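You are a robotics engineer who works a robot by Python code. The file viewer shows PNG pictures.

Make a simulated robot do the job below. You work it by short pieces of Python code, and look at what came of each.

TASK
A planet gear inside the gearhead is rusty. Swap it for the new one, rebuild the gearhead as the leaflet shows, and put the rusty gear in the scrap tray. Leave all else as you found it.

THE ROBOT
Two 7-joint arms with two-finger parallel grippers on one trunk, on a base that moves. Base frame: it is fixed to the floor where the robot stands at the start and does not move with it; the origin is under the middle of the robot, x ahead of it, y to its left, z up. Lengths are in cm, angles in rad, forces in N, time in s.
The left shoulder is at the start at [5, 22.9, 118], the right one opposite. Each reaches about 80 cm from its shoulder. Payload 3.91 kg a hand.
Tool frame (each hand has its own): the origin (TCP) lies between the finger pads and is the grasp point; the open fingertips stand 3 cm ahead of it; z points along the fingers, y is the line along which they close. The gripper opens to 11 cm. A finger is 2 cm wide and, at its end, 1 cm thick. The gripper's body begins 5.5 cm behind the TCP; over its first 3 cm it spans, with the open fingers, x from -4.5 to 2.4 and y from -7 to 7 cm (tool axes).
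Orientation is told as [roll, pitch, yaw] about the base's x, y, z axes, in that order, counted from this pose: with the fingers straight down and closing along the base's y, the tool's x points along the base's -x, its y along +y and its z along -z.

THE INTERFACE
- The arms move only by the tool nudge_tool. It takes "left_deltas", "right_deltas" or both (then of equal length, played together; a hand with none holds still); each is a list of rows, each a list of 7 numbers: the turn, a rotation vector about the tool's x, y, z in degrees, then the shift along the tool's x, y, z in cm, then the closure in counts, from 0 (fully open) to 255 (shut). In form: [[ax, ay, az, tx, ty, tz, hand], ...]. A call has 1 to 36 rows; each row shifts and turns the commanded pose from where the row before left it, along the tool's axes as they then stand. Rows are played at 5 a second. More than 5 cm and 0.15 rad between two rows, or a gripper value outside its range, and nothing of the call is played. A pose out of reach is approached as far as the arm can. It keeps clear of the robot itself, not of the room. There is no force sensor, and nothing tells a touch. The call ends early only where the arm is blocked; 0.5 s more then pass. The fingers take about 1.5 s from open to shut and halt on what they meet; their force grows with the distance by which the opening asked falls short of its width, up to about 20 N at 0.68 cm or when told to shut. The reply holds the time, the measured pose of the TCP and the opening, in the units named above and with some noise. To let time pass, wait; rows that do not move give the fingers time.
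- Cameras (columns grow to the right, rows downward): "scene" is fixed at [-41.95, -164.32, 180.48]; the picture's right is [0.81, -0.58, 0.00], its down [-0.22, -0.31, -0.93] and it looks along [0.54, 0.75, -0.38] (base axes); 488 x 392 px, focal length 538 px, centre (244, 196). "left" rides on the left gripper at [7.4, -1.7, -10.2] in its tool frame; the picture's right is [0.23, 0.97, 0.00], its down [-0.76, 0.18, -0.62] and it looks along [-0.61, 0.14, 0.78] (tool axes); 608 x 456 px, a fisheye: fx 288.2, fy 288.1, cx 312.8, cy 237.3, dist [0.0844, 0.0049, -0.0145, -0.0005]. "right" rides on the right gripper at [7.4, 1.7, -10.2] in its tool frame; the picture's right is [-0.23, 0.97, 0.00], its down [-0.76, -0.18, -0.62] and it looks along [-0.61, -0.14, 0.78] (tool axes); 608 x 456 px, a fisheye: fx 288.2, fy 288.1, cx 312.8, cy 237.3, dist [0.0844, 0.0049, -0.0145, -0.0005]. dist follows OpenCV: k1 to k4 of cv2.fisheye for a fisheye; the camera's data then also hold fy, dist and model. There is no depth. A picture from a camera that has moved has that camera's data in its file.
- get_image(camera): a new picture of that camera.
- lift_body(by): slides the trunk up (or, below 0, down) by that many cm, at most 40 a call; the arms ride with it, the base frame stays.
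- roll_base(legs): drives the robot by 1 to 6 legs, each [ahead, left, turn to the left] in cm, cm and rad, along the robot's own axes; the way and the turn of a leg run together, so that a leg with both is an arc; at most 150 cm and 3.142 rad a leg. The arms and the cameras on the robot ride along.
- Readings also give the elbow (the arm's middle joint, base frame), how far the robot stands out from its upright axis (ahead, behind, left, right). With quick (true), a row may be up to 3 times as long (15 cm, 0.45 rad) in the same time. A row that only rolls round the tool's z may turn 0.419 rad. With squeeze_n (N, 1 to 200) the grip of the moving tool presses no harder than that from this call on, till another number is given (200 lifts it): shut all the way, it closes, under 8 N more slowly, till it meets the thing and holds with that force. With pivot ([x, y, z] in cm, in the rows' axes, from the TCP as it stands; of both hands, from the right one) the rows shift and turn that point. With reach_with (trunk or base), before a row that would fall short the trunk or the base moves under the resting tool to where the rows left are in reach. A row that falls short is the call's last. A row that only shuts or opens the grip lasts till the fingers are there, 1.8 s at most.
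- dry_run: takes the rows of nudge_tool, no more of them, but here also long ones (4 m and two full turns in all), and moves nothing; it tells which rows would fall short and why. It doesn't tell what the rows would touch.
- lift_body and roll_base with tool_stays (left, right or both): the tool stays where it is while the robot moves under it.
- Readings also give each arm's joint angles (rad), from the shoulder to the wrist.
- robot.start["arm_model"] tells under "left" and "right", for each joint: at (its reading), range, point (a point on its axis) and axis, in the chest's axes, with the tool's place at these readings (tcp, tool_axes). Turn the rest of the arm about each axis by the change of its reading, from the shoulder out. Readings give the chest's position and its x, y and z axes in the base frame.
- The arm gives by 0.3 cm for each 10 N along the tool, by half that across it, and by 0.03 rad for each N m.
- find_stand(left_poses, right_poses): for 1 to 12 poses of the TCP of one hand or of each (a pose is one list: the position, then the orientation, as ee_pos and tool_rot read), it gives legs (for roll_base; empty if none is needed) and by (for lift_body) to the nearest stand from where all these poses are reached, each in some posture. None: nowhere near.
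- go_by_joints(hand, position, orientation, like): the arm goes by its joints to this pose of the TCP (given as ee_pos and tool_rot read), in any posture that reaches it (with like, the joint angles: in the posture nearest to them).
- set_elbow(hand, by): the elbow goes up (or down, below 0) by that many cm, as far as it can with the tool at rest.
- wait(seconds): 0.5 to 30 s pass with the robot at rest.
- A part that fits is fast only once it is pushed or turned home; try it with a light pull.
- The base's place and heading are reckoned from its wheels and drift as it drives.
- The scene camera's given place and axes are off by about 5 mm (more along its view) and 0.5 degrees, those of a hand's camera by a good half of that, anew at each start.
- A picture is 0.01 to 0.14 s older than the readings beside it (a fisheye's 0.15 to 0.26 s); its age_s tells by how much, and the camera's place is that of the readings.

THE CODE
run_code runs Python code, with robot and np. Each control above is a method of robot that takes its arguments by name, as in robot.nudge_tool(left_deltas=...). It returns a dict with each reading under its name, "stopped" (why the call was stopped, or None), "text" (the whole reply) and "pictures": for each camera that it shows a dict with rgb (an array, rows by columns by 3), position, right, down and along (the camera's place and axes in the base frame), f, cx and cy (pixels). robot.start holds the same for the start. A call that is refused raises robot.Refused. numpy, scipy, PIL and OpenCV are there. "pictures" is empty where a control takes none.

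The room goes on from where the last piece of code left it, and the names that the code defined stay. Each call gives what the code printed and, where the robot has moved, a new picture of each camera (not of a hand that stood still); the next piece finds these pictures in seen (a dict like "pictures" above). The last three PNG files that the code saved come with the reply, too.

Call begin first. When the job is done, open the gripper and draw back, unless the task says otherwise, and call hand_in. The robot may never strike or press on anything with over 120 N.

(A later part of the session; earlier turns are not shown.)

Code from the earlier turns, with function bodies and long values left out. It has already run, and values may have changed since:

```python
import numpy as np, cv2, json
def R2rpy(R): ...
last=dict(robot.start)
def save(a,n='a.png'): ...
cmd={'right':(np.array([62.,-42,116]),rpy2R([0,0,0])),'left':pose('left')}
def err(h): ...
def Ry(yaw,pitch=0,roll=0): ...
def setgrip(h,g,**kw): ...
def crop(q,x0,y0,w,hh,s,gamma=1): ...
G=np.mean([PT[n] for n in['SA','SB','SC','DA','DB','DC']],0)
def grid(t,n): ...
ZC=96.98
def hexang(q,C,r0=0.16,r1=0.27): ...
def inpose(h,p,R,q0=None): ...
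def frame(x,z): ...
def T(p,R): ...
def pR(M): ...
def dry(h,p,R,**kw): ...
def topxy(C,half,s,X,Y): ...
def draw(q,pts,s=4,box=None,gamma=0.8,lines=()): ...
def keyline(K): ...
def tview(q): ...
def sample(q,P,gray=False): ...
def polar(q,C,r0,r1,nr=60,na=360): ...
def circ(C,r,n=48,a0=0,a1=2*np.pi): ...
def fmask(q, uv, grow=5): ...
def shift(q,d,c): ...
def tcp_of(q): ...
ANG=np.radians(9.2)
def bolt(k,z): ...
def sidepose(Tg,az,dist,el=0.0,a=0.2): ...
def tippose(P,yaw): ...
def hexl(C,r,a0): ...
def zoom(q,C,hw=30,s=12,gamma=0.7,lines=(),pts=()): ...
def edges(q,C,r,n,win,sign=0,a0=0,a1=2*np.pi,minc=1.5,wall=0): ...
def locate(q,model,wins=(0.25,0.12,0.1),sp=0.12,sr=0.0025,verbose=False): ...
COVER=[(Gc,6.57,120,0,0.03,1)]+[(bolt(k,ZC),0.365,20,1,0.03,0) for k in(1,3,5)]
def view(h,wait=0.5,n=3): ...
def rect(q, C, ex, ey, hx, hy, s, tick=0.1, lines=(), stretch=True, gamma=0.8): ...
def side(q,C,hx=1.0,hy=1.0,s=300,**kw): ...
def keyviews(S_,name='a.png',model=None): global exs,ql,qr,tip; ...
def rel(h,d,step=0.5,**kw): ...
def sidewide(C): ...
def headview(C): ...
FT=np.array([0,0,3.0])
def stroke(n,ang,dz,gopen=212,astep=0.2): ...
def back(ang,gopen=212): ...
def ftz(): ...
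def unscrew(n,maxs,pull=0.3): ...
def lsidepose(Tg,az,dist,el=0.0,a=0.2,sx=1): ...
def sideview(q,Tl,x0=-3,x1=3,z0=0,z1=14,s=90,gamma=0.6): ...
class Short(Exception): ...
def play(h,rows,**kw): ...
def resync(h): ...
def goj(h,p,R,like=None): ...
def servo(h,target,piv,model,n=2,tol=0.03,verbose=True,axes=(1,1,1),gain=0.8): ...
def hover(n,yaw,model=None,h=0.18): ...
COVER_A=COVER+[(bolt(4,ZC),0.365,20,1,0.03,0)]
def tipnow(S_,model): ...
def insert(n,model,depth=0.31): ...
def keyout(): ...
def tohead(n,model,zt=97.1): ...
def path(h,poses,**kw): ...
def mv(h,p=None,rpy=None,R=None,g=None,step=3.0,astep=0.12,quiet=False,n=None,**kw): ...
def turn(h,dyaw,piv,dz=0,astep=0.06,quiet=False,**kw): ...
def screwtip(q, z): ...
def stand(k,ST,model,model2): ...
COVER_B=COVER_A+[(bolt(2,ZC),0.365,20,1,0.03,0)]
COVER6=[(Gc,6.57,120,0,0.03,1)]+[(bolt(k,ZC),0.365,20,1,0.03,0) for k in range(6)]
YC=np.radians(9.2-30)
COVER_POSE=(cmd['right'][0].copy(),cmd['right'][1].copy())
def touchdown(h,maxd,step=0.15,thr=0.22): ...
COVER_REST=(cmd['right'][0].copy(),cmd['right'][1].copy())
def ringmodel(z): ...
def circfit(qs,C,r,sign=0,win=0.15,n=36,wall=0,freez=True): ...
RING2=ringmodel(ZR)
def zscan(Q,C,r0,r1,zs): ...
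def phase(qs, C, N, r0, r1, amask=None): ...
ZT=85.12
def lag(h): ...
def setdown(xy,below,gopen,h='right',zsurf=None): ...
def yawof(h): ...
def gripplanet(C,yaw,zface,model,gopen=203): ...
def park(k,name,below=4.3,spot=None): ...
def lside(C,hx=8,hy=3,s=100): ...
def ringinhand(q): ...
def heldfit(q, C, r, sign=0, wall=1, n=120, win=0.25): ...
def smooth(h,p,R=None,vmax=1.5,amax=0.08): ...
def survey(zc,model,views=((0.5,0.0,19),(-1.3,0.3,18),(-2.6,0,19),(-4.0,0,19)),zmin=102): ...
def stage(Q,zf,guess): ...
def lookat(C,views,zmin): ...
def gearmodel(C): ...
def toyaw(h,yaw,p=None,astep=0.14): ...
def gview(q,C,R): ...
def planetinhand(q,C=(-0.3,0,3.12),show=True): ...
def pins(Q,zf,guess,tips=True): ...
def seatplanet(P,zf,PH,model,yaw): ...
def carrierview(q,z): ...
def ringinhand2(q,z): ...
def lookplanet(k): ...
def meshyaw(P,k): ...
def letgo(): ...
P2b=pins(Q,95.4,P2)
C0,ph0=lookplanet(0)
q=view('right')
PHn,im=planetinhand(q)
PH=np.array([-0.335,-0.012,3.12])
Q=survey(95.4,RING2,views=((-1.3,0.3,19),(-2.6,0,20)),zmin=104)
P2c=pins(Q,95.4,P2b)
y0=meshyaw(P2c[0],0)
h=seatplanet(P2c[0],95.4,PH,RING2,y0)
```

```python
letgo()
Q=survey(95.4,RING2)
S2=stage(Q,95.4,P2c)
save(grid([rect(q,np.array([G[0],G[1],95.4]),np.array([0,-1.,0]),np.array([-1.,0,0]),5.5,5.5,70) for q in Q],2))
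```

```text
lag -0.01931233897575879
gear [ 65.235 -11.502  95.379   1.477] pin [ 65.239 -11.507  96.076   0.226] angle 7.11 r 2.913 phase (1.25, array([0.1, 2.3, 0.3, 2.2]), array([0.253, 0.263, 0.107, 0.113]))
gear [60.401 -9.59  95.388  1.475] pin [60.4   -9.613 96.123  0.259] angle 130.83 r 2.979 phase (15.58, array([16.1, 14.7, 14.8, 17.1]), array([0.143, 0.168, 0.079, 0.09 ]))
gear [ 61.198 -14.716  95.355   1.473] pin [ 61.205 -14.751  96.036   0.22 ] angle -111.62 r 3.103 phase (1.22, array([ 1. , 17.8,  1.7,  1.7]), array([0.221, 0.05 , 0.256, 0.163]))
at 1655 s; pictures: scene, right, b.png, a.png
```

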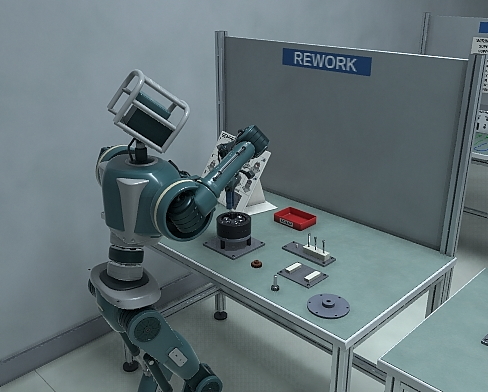

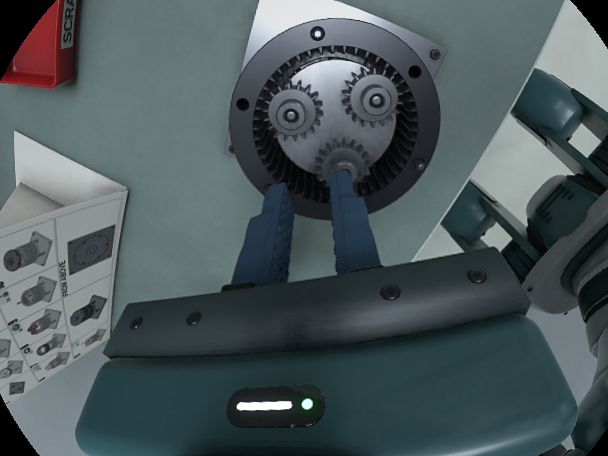

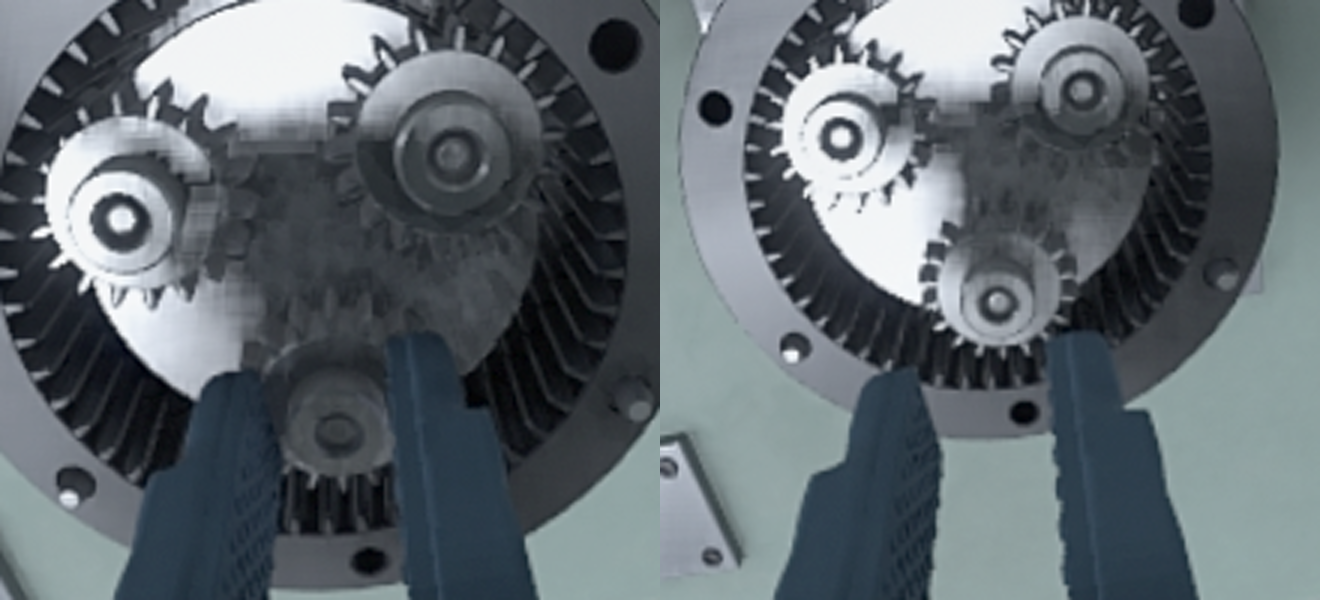

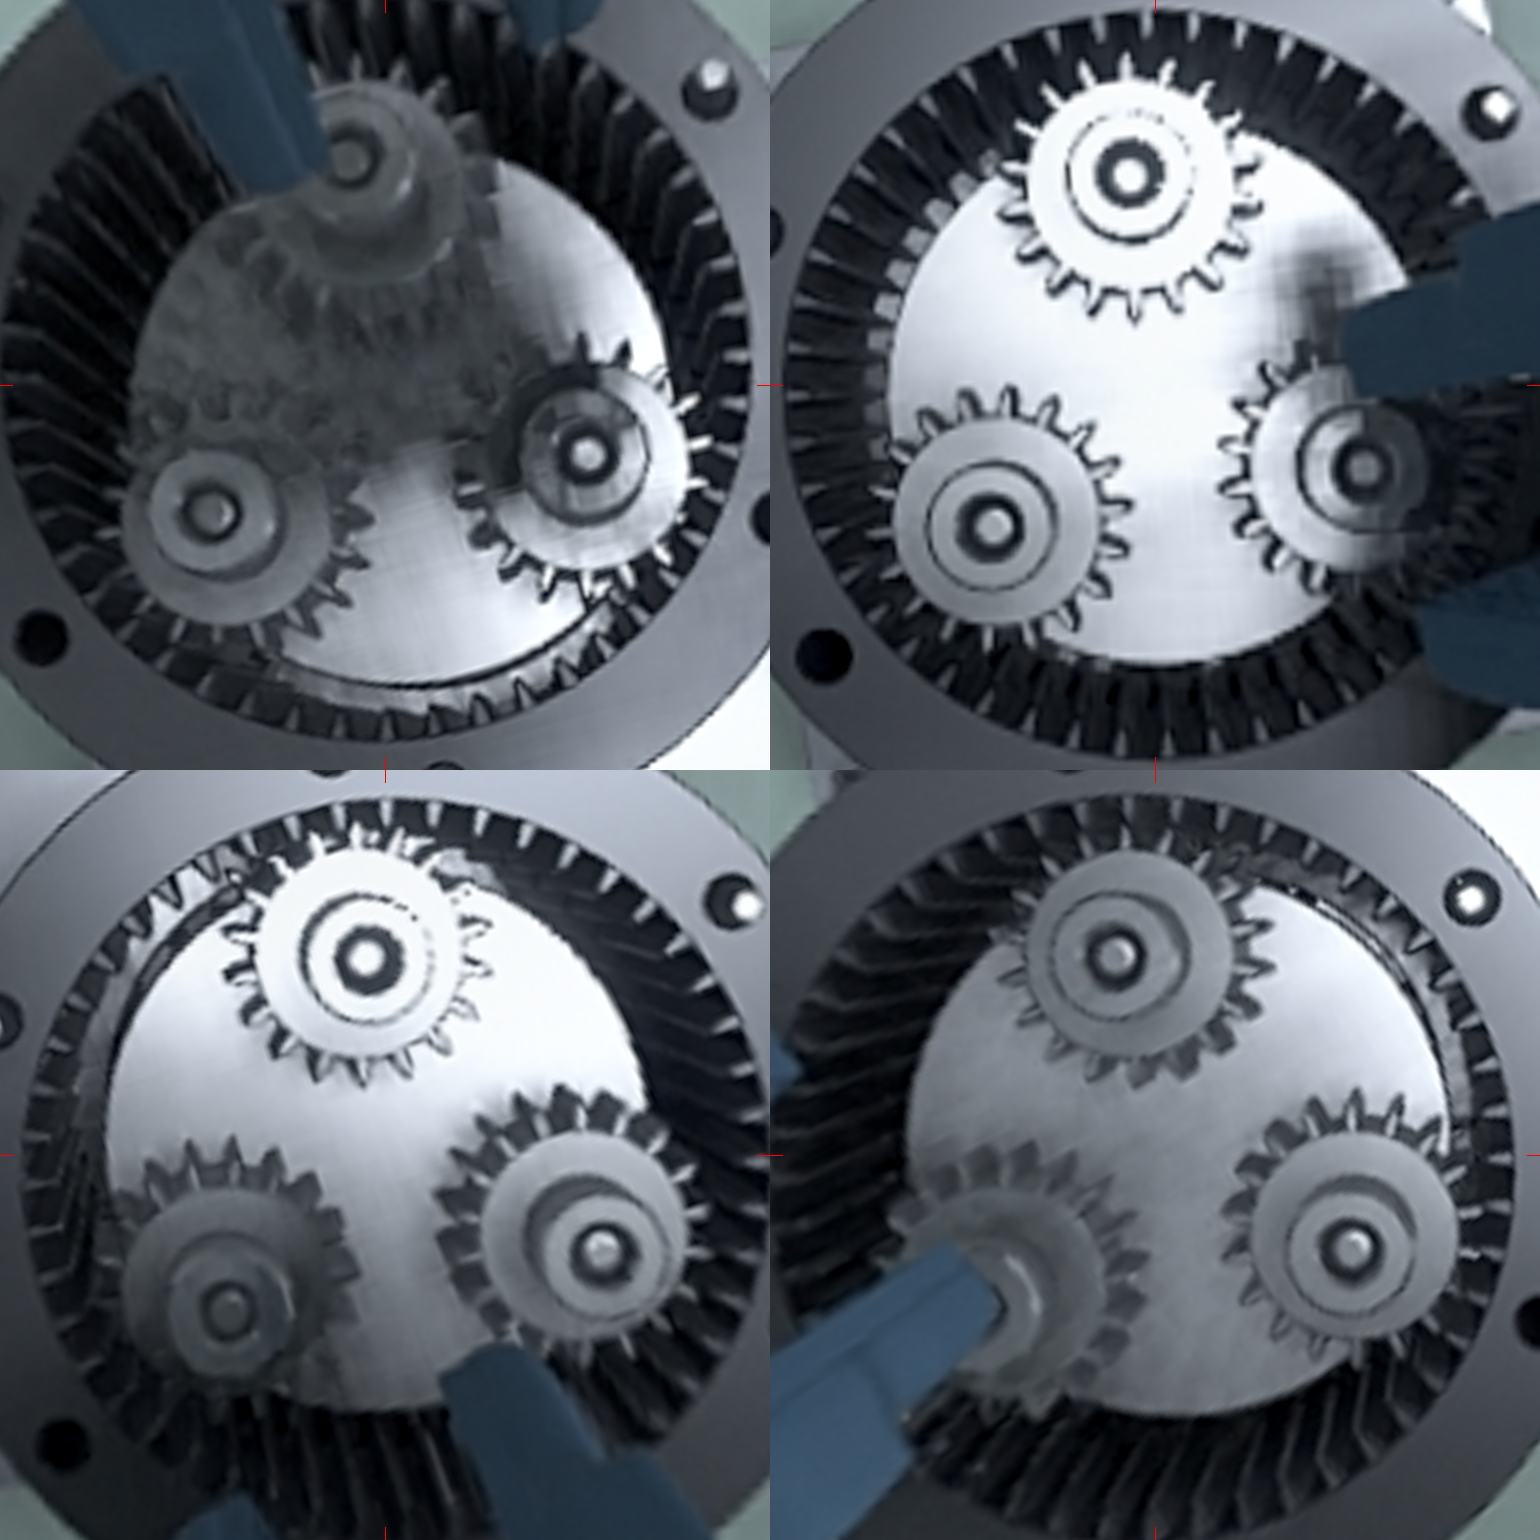

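```python
setgrip('right',195)
toyaw('right',0.16,[58,-30,108])
CS=np.array([55,-46,86.32]);out=[]
for yaw,d in((0.16,[4.5,0.7,10]),(0.16,[6.5,2.5,10]),(-1.41,[2.0,-5.5,10])):
    toyaw('right',yaw,CS+d);out.append(view('right'))
xt,m=circfit(out,np.array([55,-46,90.27]),0.55,-1,0.25,36);print(xt,m)
xs,m=circfit(out,CS,0.9,-1,0.2,48,freez=False);print(xs,m)
print(phase(out,[xt[0],xt[1],86.32],12,1.05,1.3))
save(np.hstack([rect(q,np.array([xt[0],xt[1],86.32]),np.array([0,-1.,0]),np.array([-1.,0,0]),3,3,90,lines=[circ(xt[:3],xt[3]),circ([xt[0],xt[1],86.32],1.4)]) for q in out]))
```

```text
[ 55.083 -46.036  90.472   0.424] 0.018818183953536627
[ 55.066 -46.058  86.32    0.809] 0.022748531855485754
(10.44, array([11. , 10.3, 10. ]), array([0.129, 0.173, 0.106]))
at 1670 s; pictures: scene, right, a.png
```

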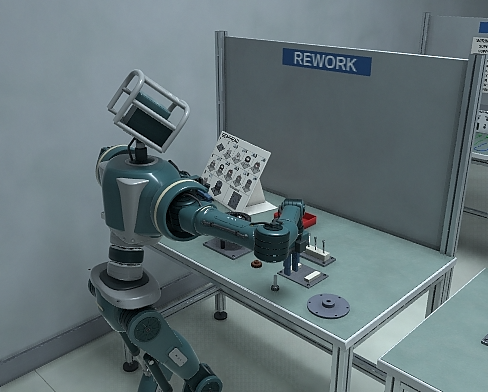

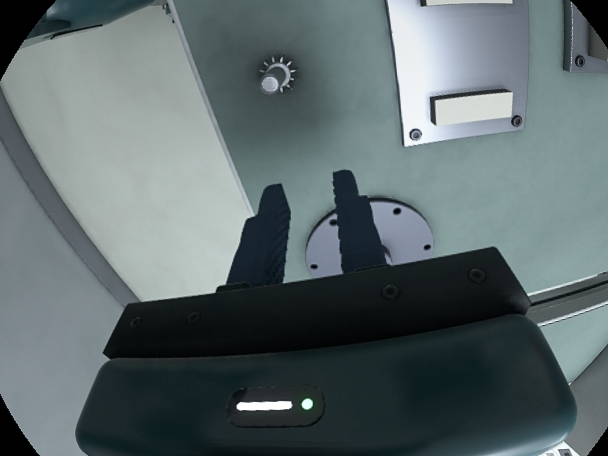

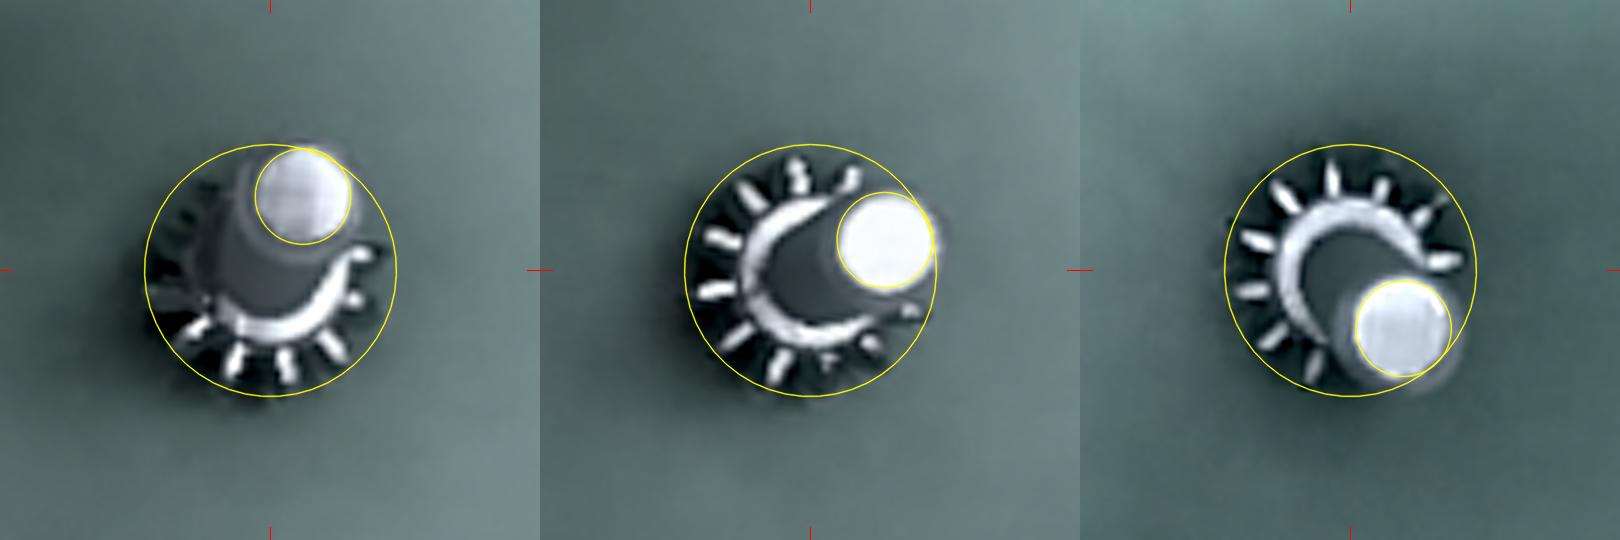

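```python
CS=np.array([55.078,-46.042,86.32]);ys=np.radians(10.4)
SUNM=[(np.array([55.083,-46.036,90.47]),0.424,30,-1,0.03,0)]
toyaw('right',ys,[CS[0],CS[1],97])
mv('right',[CS[0],CS[1],94.2],step=1,quiet=True)
q0,e=servo('right',np.array([CS[0],CS[1],91.2]),FT,SUNM,n=2,tol=0.05,axes=(1,1,0));print(tcp_of(q0)[0],err('right'))
rel('right',[0,0,-2.85],step=0.4,quiet=True)
q1,e=servo('right',np.array([CS[0],CS[1],88.3]),FT,SUNM,n=1,tol=0.05,axes=(1,1,0));print(tcp_of(q1)[0],err('right'))
save(np.hstack([crop(x,230,110,160,160,3.5,0.7) for x in(q0,q1)]))
```

```text
servo err [ 0.118 -0.063 -0.   ]
servo err [0.054 0.082 0.   ]
servo err [ 0.025 -0.046  0.   ]
[ 55.104 -46.085  94.21 ] (array([ 0.085,  0.017, -0.082]), array([-0.001, -0.   , -0.   ]))
servo err [ 0.039 -0.067  0.   ]
servo err [-0.048 -0.012  0.   ]
[ 55.029 -46.049  91.393] (array([0.056, 0.012, 0.078]), array([-0.003, -0.001, -0.   ]))
at 1680 s; pictures: scene, right, a.png
```

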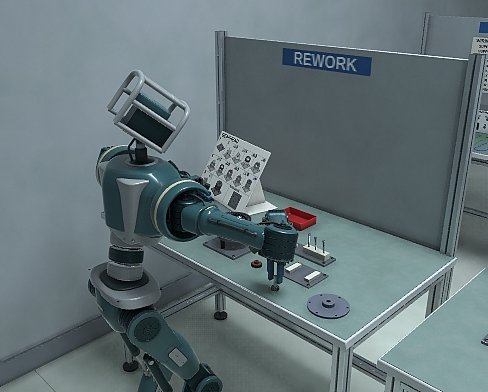

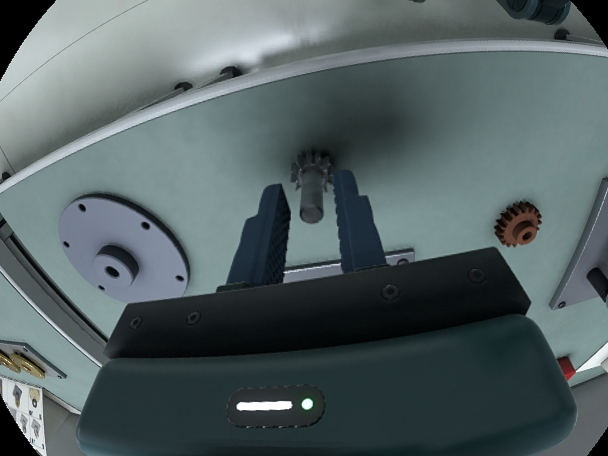

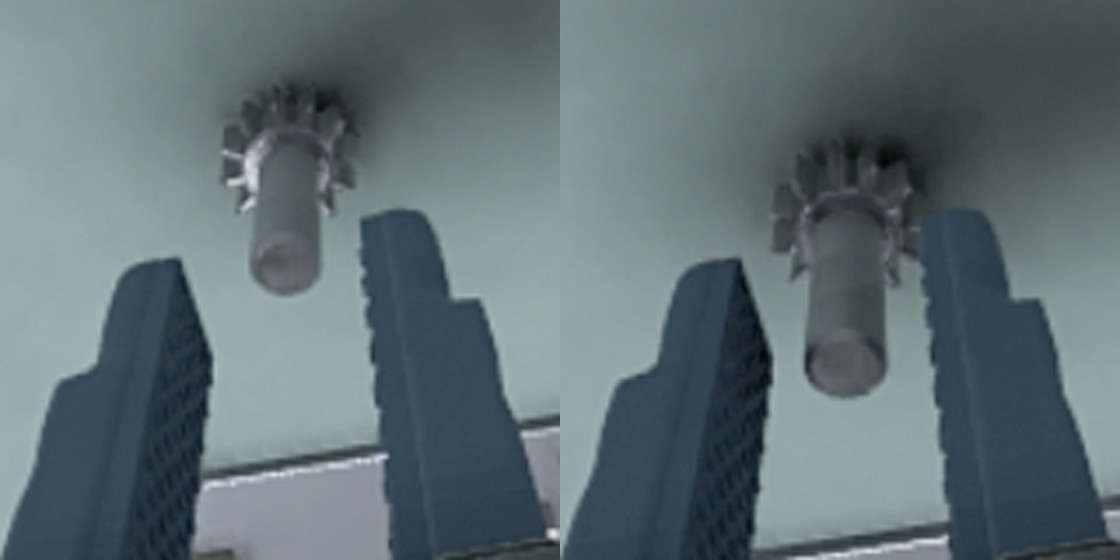

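```python
w=setgrip('right',255);q1=view('right');print(w,tcp_of(q1)[0])
zs0=tcp_of(q1)[0][2]
rel('right',[0,0,1.0],step=0.2,quiet=True);q2=view('right')
mv('right',[*cmd['right'][0][:2],106],step=2,quiet=True)
mv('right',[58,-36,106],step=2,quiet=True);q3=view('right')
def suninhand(q,C=(0,0,5.0),ph=0):
    tq=ringinhand(q);C=np.array(C,float)
    L=[circ(C,0.81),circ(C-[0,0,4.1],.424),circ(C,.6)]+[[C+[1.38*np.cos(a),1.38*np.sin(a),0.15],C+[1.38*np.cos(a),1.38*np.sin(a),1.08]] for a in np.radians(ph+np.arange(-90,91,30))]
    return rect(tq,C+[-0.6,0,0],np.array([0,1.,0]),np.array([-1.,0,0]),2.4,3.4,110,lines=L)
save(np.hstack([suninhand(x) for x in(q1,q2,q3)]))
```

```text
1.09 [ 54.971 -46.009  91.394]
at 1687 s; pictures: scene, right, a.png
```

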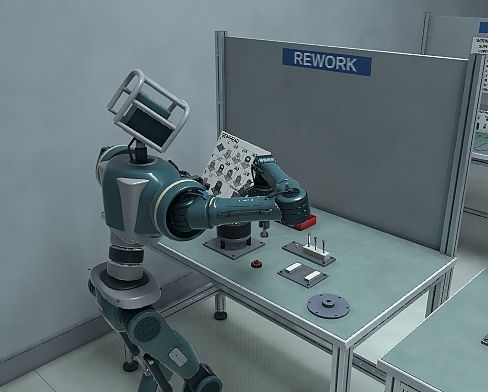

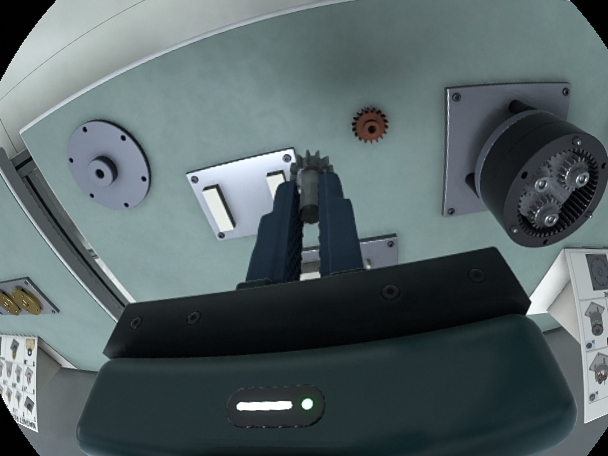

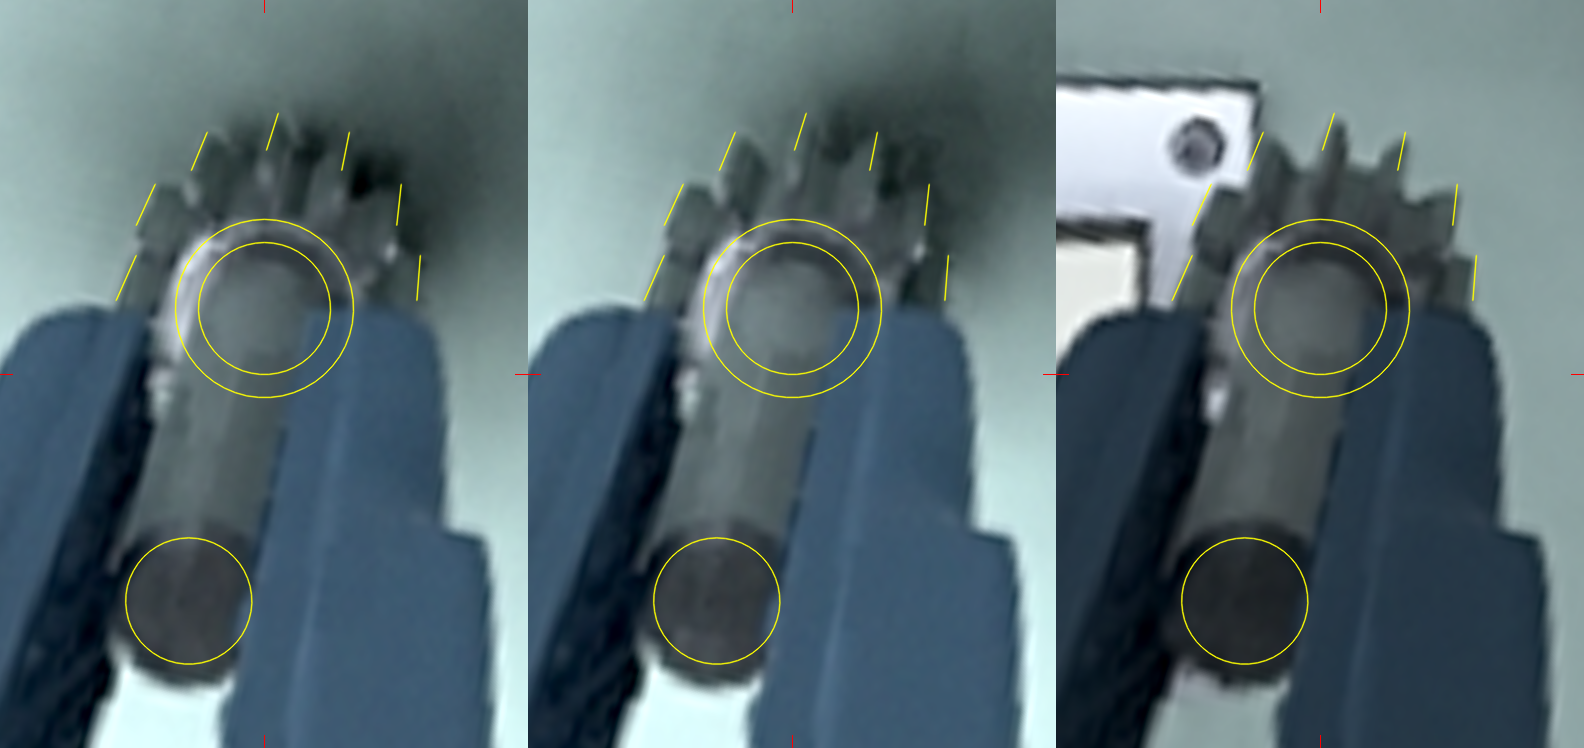

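```python
SH=np.array([-0.04,0.0,5.05]);tg=np.array([62.245,-11.96,95.42]);R=Ry(np.radians(8.2))
mv('right',[60,-22,109],step=2,quiet=True)
mv('right',tg+[0,0,7]-R@SH,R=R,quiet=True,step=2)
mv('right',tg+[0,0,2.5]-R@SH,quiet=True,step=1)
servo('right',tg+[0,0,2.5],SH,RING2,n=1,tol=0.04)
rel('right',[0,0,-1.0],step=0.3,quiet=True)
q,e=servo('right',tg+[0,0,1.5],SH,RING2,n=3,tol=0.035)
print('yaw seen %.2f'%np.degrees(R2rpy(tcp_of(q)[1])[2]))
tl=[crop(q,255,110,110,130,3.6,0.7)];h=1.5+e[2]
for nxt in(1.1,0.8,0.45,0.08):
    e0=e.copy();rel('right',[-0.5*e[0],-0.5*e[1],nxt-h],step=0.06,quiet=True)
    q,e=servo('right',tg+[0,0,nxt],SH,RING2,n=0,verbose=False);h=nxt+e[2];print('aim',nxt,'off',e,'w',last['right_gripper_width'],'lag',lag('right'))
    tl.append(crop(q,255,110,110,130,3.6,0.7))
    if e[2]>0.2: print('held up');break
save(grid(tl,5));save(suninhand(q),'b.png')
```

```text
servo err [ 0.074  0.159 -0.075]
servo err [-0.022  0.048  0.026]
servo err [-0.064 -0.026  0.008]
servo err [-0.047 -0.028  0.035]
servo err [0.007 0.061 0.005]
servo err [ 0.091 -0.003 -0.03 ]
yaw seen 8.37
aim 1.1 off [ 0.103 -0.054  0.014] w 1.09 lag -0.02353357081987184
aim 0.8 off [-0.004 -0.006  0.013] w 1.09 lag -0.013538545194386131
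aim 0.45 off [-0.046  0.029  0.026] w 1.09 lag -0.03853854651440969
aim 0.08 off [ 0.047 -0.022  0.064] w 1.09 lag 0.0964637396781356
at 1706 s; pictures: scene, right, a.png, b.png
```

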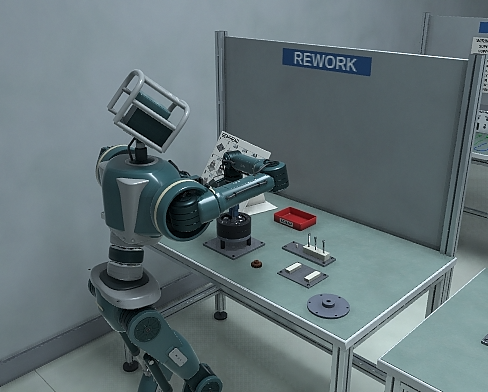

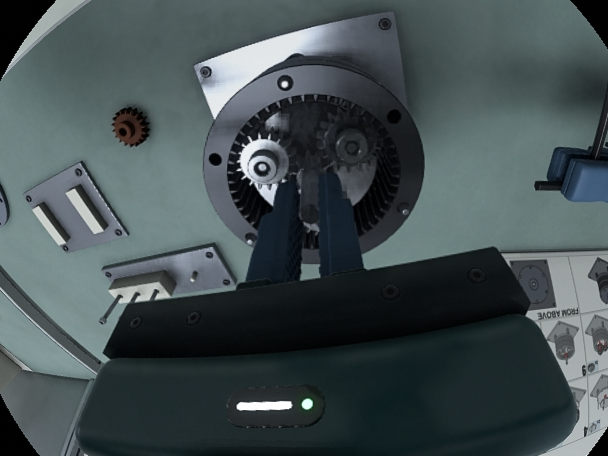

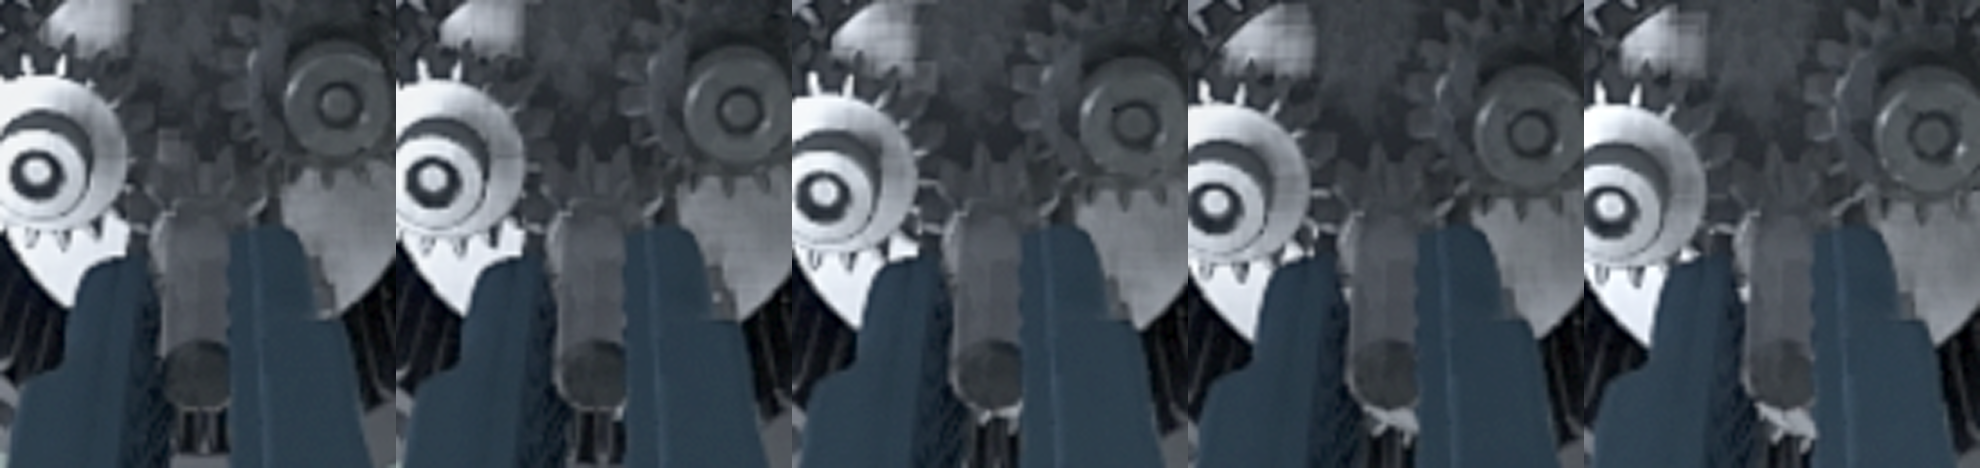

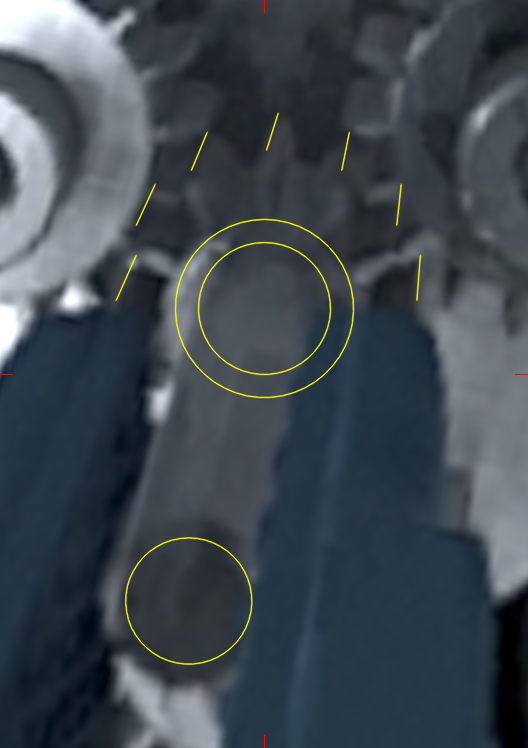

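```python
rel('right',[0,0,0.15],step=0.08,quiet=True)
tg=np.array([62.34,-11.89,95.42])
q,e=servo('right',tg+[0,0,0.2],SH,RING2,n=3,tol=0.04,axes=(1,1,0));print(tcp_of(q)[0],err('right'))
L=[]
for i in range(5):
    rel('right',[0,0,-0.1],step=0.05,quiet=True);q=locate(view('right'),RING2);l=lag('right');L.append((round(cmd['right'][0][2],2),round(l,2),round(tcp_of(q)[0][2]-5.05,2)))
    if l>0.17: break
print(L)
rel('right',[0,0,max(l-0.06,0)],quiet=True)
setgrip('right',195);rel('right',[0,0,3.0],step=0.4,quiet=True)
Q=survey(95.4,RING2,zmin=104.5)
xt,m=circfit(Q,np.array([62.34,-11.89,99.5]),0.424,-1,0.2,36);print('top',xt,m)
xs,m=circfit(Q,np.array([62.34,-11.89,95.42]),0.81,-1,0.15,36);print('root',xs,m)
S2=stage(Q,95.4,[s[0] for s in S2])
save(grid([rect(q,np.array([G[0],G[1],95.4]),np.array([0,-1.,0]),np.array([-1.,0,0]),5.5,5.5,70,lines=[circ(xt[:3],xt[3])]) for q in Q],2))
```

```text
servo err [-0.044 -0.088 -0.   ]
servo err [ 0.006 -0.026  0.   ]
[ 62.304 -11.925 100.708] (array([ 0.147,  0.161, -0.053]), array([-0.   ,  0.001,  0.005]))
[(np.float64(100.6), np.float64(-0.07), np.float64(95.52)), (np.float64(100.5), np.float64(0.0), np.float64(95.5)), (np.float64(100.4), np.float64(0.08), np.float64(95.39)), (np.float64(100.3), np.float64(0.13), np.float64(95.4)), (np.float64(100.2), np.float64(0.23), np.float64(95.39))]
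top [ 62.365 -11.953  99.444   0.445] 0.013413536945066085
root [ 62.366 -11.943  95.394   0.824] 0.01271189875502976
gear [ 65.248 -11.473  95.352   1.482] pin [ 65.238 -11.492  96.049   0.226] angle 7.39 r 2.914 phase (0.42, array([19.8,  1.2, 19.7,  0.9]), array([0.316, 0.261, 0.108, 0.127]))
gear [60.397 -9.578 95.418  1.475] pin [60.398 -9.624 96.077  0.243] angle 131.00 r 2.973 phase (19.61, array([19.6, 19.1, 19.1,  0.4]), array([0.181, 0.149, 0.078, 0.143]))
gear [ 61.213 -14.742  95.354   1.476] pin [ 61.205 -14.749  96.052   0.214] angle -111.64 r 3.100 phase (0.15, array([19.8, 11.2,  0.6,  0.3]), array([0.216, 0.051, 0.292, 0.162]))
at 1729 s; pictures: scene, right, a.png
```

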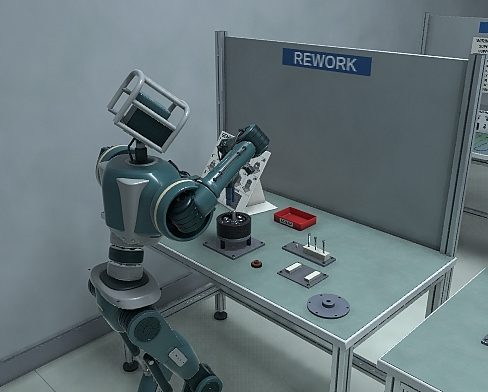

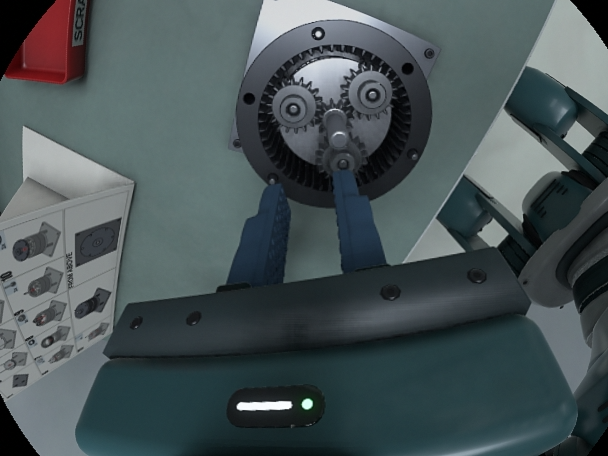

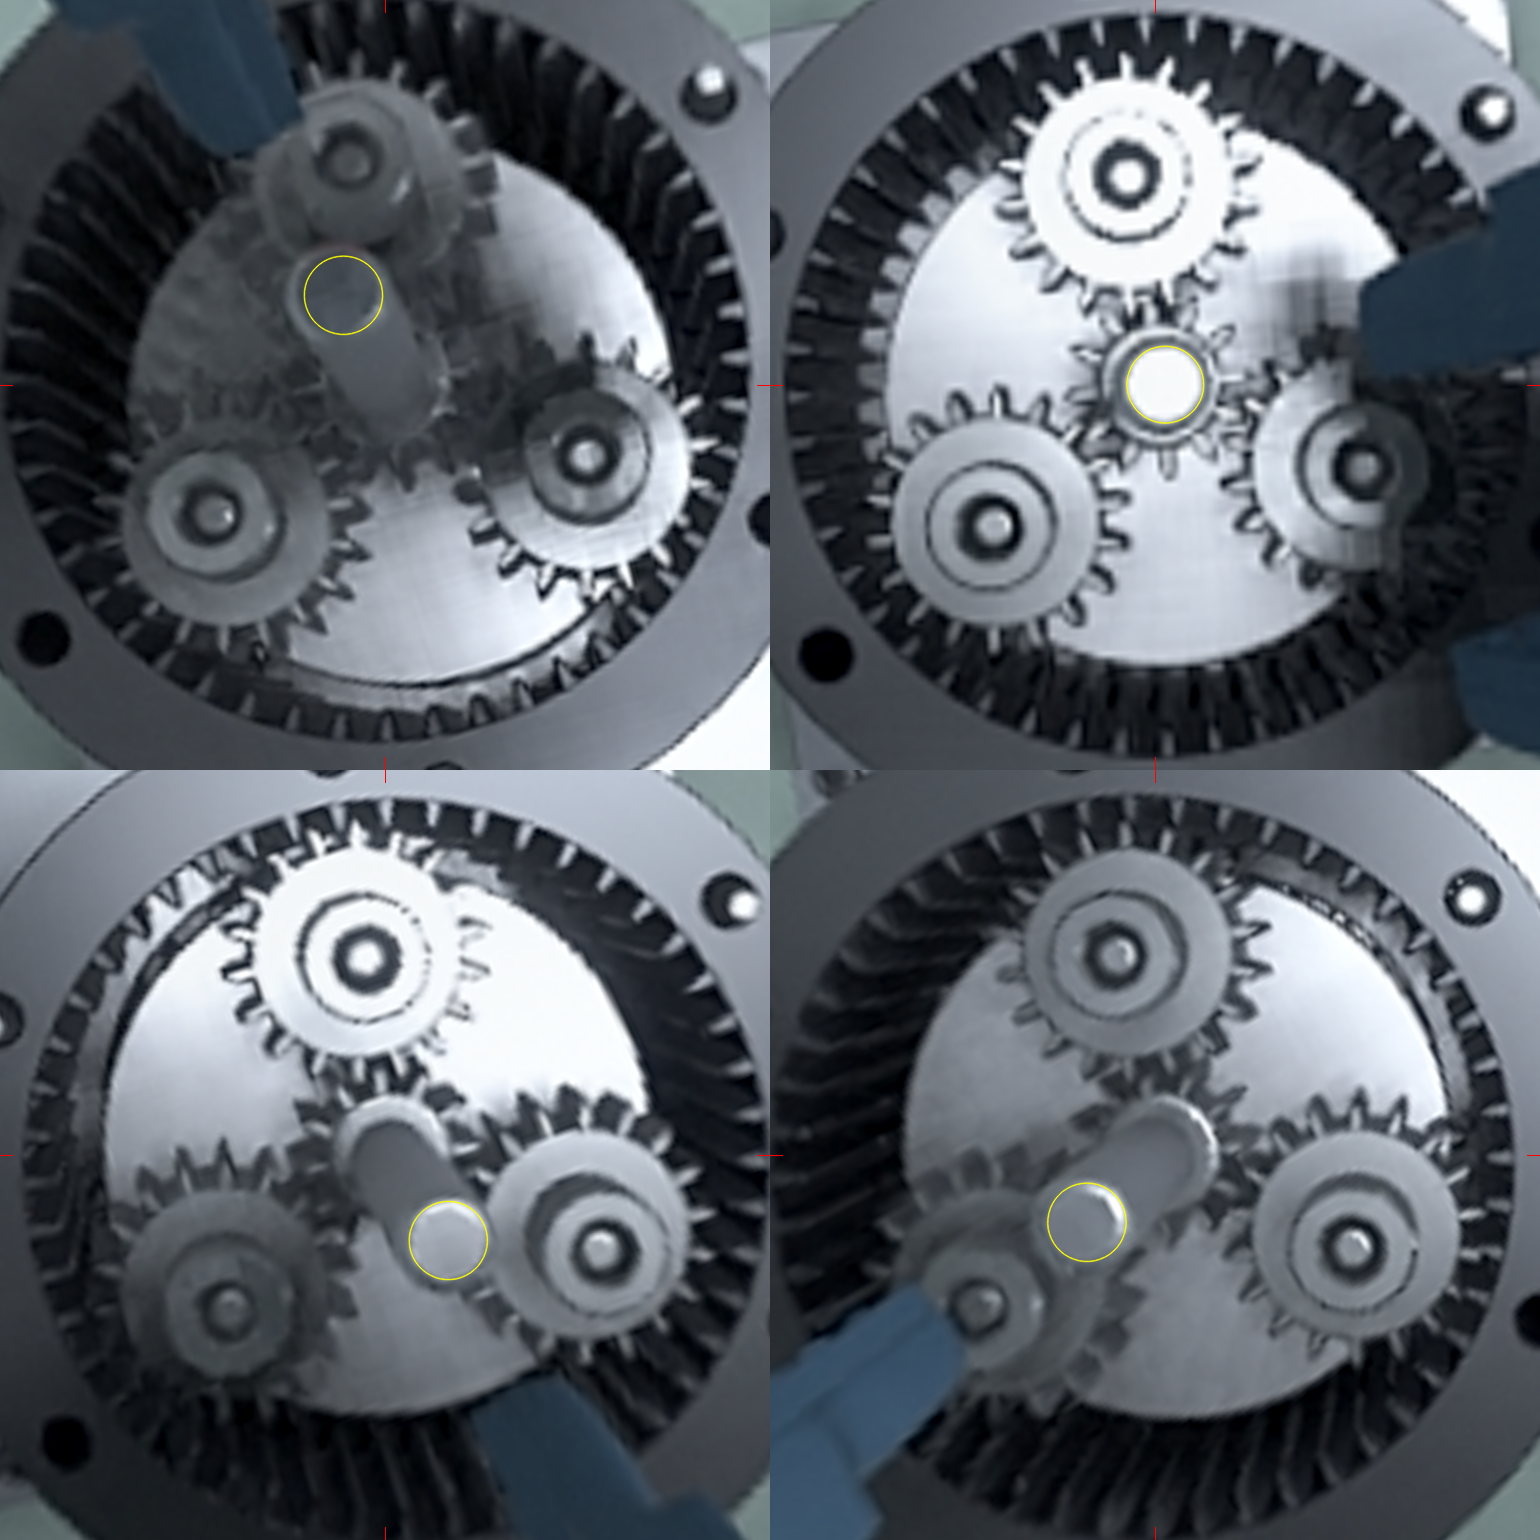

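```python
DW=[]
for k in (1,3,5):
    b=bolt(k,96.87);x,m=circfit(Q,np.array(b),0.17,-1,0.12,24);DW.append(x[:3]);print(k,b,x,m)
print(np.mean(DW,0),[np.degrees(np.arctan2(*(d-np.mean(DW,0))[[1,0]]))%60 for d in DW])
print('COVER',COVER);print('COVER6',COVER6);print('A',COVER_A);print('B',COVER_B)
print(COVER_REST[0],R2rpy(COVER_REST[1]),COVER_POSE[0],R2rpy(COVER_POSE[1]),YC,ZC)
```

```text
1 [64.429 -6.389 96.87 ] [64.397 -6.41  96.948  0.182] 0.012520354155547558
3 [ 56.564 -12.804  96.87 ] [ 56.574 -12.777  96.898   0.178] 0.012406620429473825
5 [ 66.052 -16.408  96.87 ] [ 66.01  -16.363  96.907   0.166] 0.007193243125915572
[ 62.327 -11.85   96.918] [np.float64(9.165317251546284), np.float64(9.156584141188972), np.float64(9.217738573313795)]
COVER [(array([ 62.348, -11.867,  96.98 ]), 6.57, 120, 0, 0.03, 1), (array([64.429, -6.389, 96.98 ]), 0.365, 20, 1, 0.03, 0), (array([ 56.564, -12.804,  96.98 ]), 0.365, 20, 1, 0.03, 0), (array([ 66.052, -16.408,  96.98 ]), 0.365, 20, 1, 0.03, 0)]
COVER6 [(array([ 62.348, -11.867,  96.98 ]), 6.57, 120, 0, 0.03, 1), (array([ 68.133, -10.93 ,  96.98 ]), 0.365, 20, 1, 0.03, 0), (array([64.429, -6.389, 96.98 ]), 0.365, 20, 1, 0.03, 0), (array([58.645, -7.326, 96.98 ]), 0.365, 20, 1, 0.03, 0), (array([ 56.564, -12.804,  96.98 ]), 0.365, 20, 1, 0.03, 0), (array([ 60.267, -17.345,  96.98 ]), 0.365, 20, 1, 0.03, 0), (array([ 66.052, -16.408,  96.98 ]), 0.365, 20, 1, 0.03, 0)]
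A [(array([ 62.348, -11.867,  96.98 ]), 6.57, 120, 0, 0.03, 1), (array([64.429, -6.389, 96.98 ]), 0.365, 20, 1, 0.03, 0), (array([ 56.564, -12.804,  96.98 ]), 0.365, 20, 1, 0.03, 0), (array([ 66.052, -16.408,  96.98 ]), 0.365, 20, 1, 0.03, 0), (array([ 60.267, -17.345,  96.98 ]), 0.365, 20, 1, 0.03, 0)]
B [(array([ 62.348, -11.867,  96.98 ]), 6.57, 120, 0, 0.03, 1), (array([64.429, -6.389, 96.98 ]), 0.365, 20, 1, 0.03, 0), (array([ 56.564, -12.804,  96.98 ]), 0.365, 20, 1, 0.03, 0), (array([ 66.052, -16.408,  96.98 ]), 0.365, 20, 1, 0.03, 0), (array([ 60.267, -17.345,  96.98 ]), 0.365, 20, 1, 0.03, 0), (array([58.645, -7.326, 96.98 ]), 0.365, 20, 1, 0.03, 0)]
[ 61.999 -63.501  88.799] [ 0.     0.    -0.363] [ 62.313 -11.922 100.209] [ 0.     0.    -0.363] -0.36302848441482055 96.98
at 1729 s; pictures: none, as the robot has not moved
```

```python
setgrip('right',130)
toyaw('right',YC,[60,-30,108])
CC=np.array([62,-63.5,ZT+0.68]);out=[]
for d in ([6,-2.5,13],[3,-1,10]):
    mv('right',CC+d,step=2.5,quiet=True);out.append(view('right'))
xo,m=circfit(out,CC,6.57,0,0.3,120,wall=1,freez=False);print('rim',xo,m)
A=[];HS=[]
for k in range(6):
    a=ANG+k*np.pi/3;x,m=circfit(out,xo[:3]+5.86*np.array([np.cos(a),np.sin(a),0]),0.365,1,0.22,24,freez=False);HS.append(x)
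    A.append(np.degrees(np.arctan2(x[1]-xo[1],x[0]-xo[0]))%60);print(k,x,m,A[-1])
save(np.hstack([rect(q,xo[:3],np.array([0,-1.,0]),np.array([-1.,0,0]),7.5,7.5,50,lines=[circ(x[:3],x[3]) for x in HS+[xo]]) for q in out]))
```

```text
rim [ 62.071 -63.507  85.8     6.497] 0.01450332657819775
0 [ 67.847 -62.605  85.8     0.374] 0.01588298723997833 8.869861421458687
1 [ 64.181 -58.057  85.8     0.403] 0.014767270168284663 8.83295460096393
2 [ 58.398 -58.983  85.8     0.413] 0.006734669651110192 9.07438698210197
3 [ 56.312 -64.446  85.8     0.399] 0.009003761498393048 9.264526113012295
4 [ 60.002 -68.973  85.8     0.396] 0.01295143891338113 9.270736975326557
5 [ 65.761 -68.054  85.8     0.383] 0.011887728423203958 9.063265653298082
at 1741 s; pictures: scene, right, a.png
```

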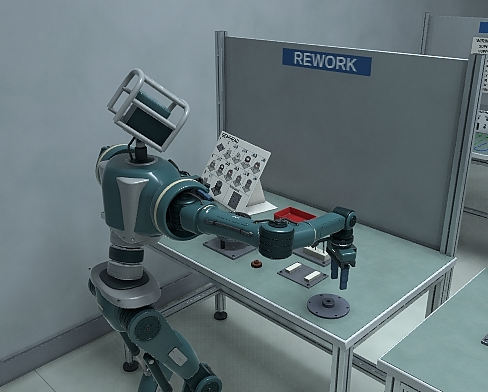

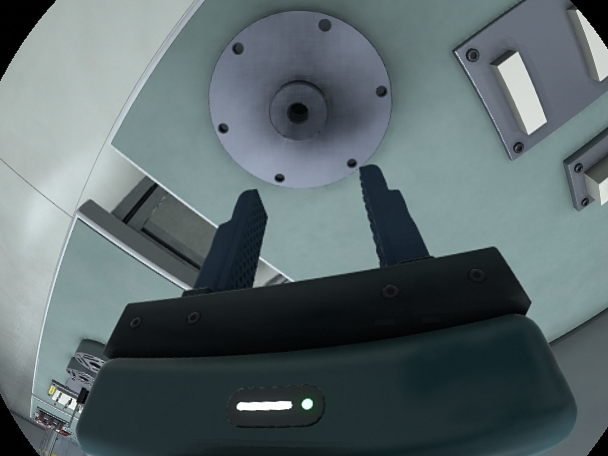

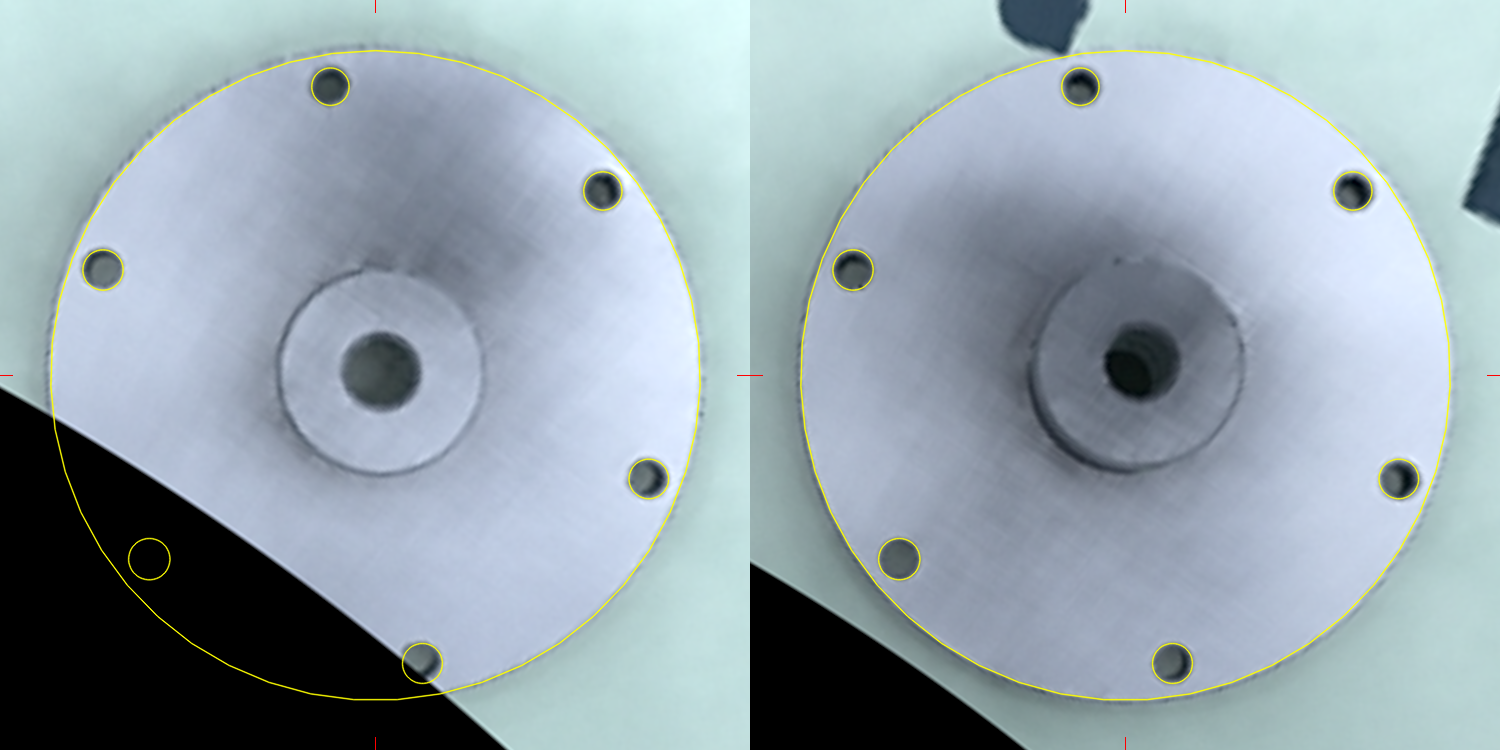

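```python
CC=np.array([62.083,-63.52,85.78])
CB=[(CC+5.845*np.array([np.cos(a),np.sin(a),0]),0.39,20,1,0.03,0) for a in np.radians(9.06+60*np.arange(6))]+[(CC,6.52,120,0,0.03,1)]
mv('right',CC+[0,0,6],step=1.5,quiet=True)
servo('right',CC+[0,0,3],FT,CB,n=2,tol=0.05)
rel('right',[0,0,-2.8],step=0.4,quiet=True)
q,e=servo('right',CC+[0,0,0.2],FT,CB,n=2,tol=0.05);print(cmd['right'][0],err('right'))
w=setgrip('right',255);print(w);assert 3.6<w<4.2
q1=view('right');print(tcp_of(locate(q1,CB))[0])
rel('right',[0,0,1.2],step=0.15,quiet=True);print(lag('right'))
rel('right',[0,0,6],step=1,quiet=True);q2=view('right')
def coverinhand(q,z=3.2):
    tq=ringinhand(q);C,n=heldfit(q,[0,0,z],6.55);Hs=[]
    for a in np.radians([-90,-30,30,90]):
        x,m=circfit([tq],C+5.85*np.array([np.cos(a),np.sin(a),0]),0.38,1,0.2,24,freez=False);Hs.append(x)
    A=np.array([np.degrees(np.arctan2(x[1]-C[1],x[0]-C[0])) for x in Hs])-[-90,-30,30,90]
    print('centre',C,n,'angles',A,'r',[round(float(np.hypot(*(x[:2]-C[:2]))),3) for x in Hs],'holes mid',(Hs[0][:2]+Hs[3][:2])/2)
    return C,A,rect(tq,C,np.array([0,1.,0]),np.array([-1.,0,0]),7.5,7.5,50,lines=[circ(x[:3],x[3]) for x in Hs]+[circ(C,6.55)])
r1=coverinhand(q1);r2=coverinhand(q2);save(np.hstack([r1[2],r2[2]]))
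```

```text
servo err [-0.02  -0.065  0.127]
servo err [-0.065  0.053 -0.026]
servo err [ 0.112  0.023 -0.015]
servo err [ 0.041 -0.04  -0.108]
servo err [ 0.043 -0.037  0.021]
[ 62.118 -63.475  88.987] (array([-0.058, -0.025,  0.053]), array([-0.003, -0.004, -0.002]))
3.82
[ 62.148 -63.534  89.001]
0.08219750924487101
centre [0.033 0.    3.268] 54 angles [ 0.333  0.197  0.042 -0.239] r [5.894, 5.893, 5.882, 5.808] holes mid [ 0.063 -0.042]
centre [0.126 0.001 3.172] 52 angles [-0.072  0.264  0.426 -0.291] r [5.848, 5.809, 5.812, 5.778] holes mid [ 0.138 -0.034]
at 1754 s; pictures: scene, right, a.png
```

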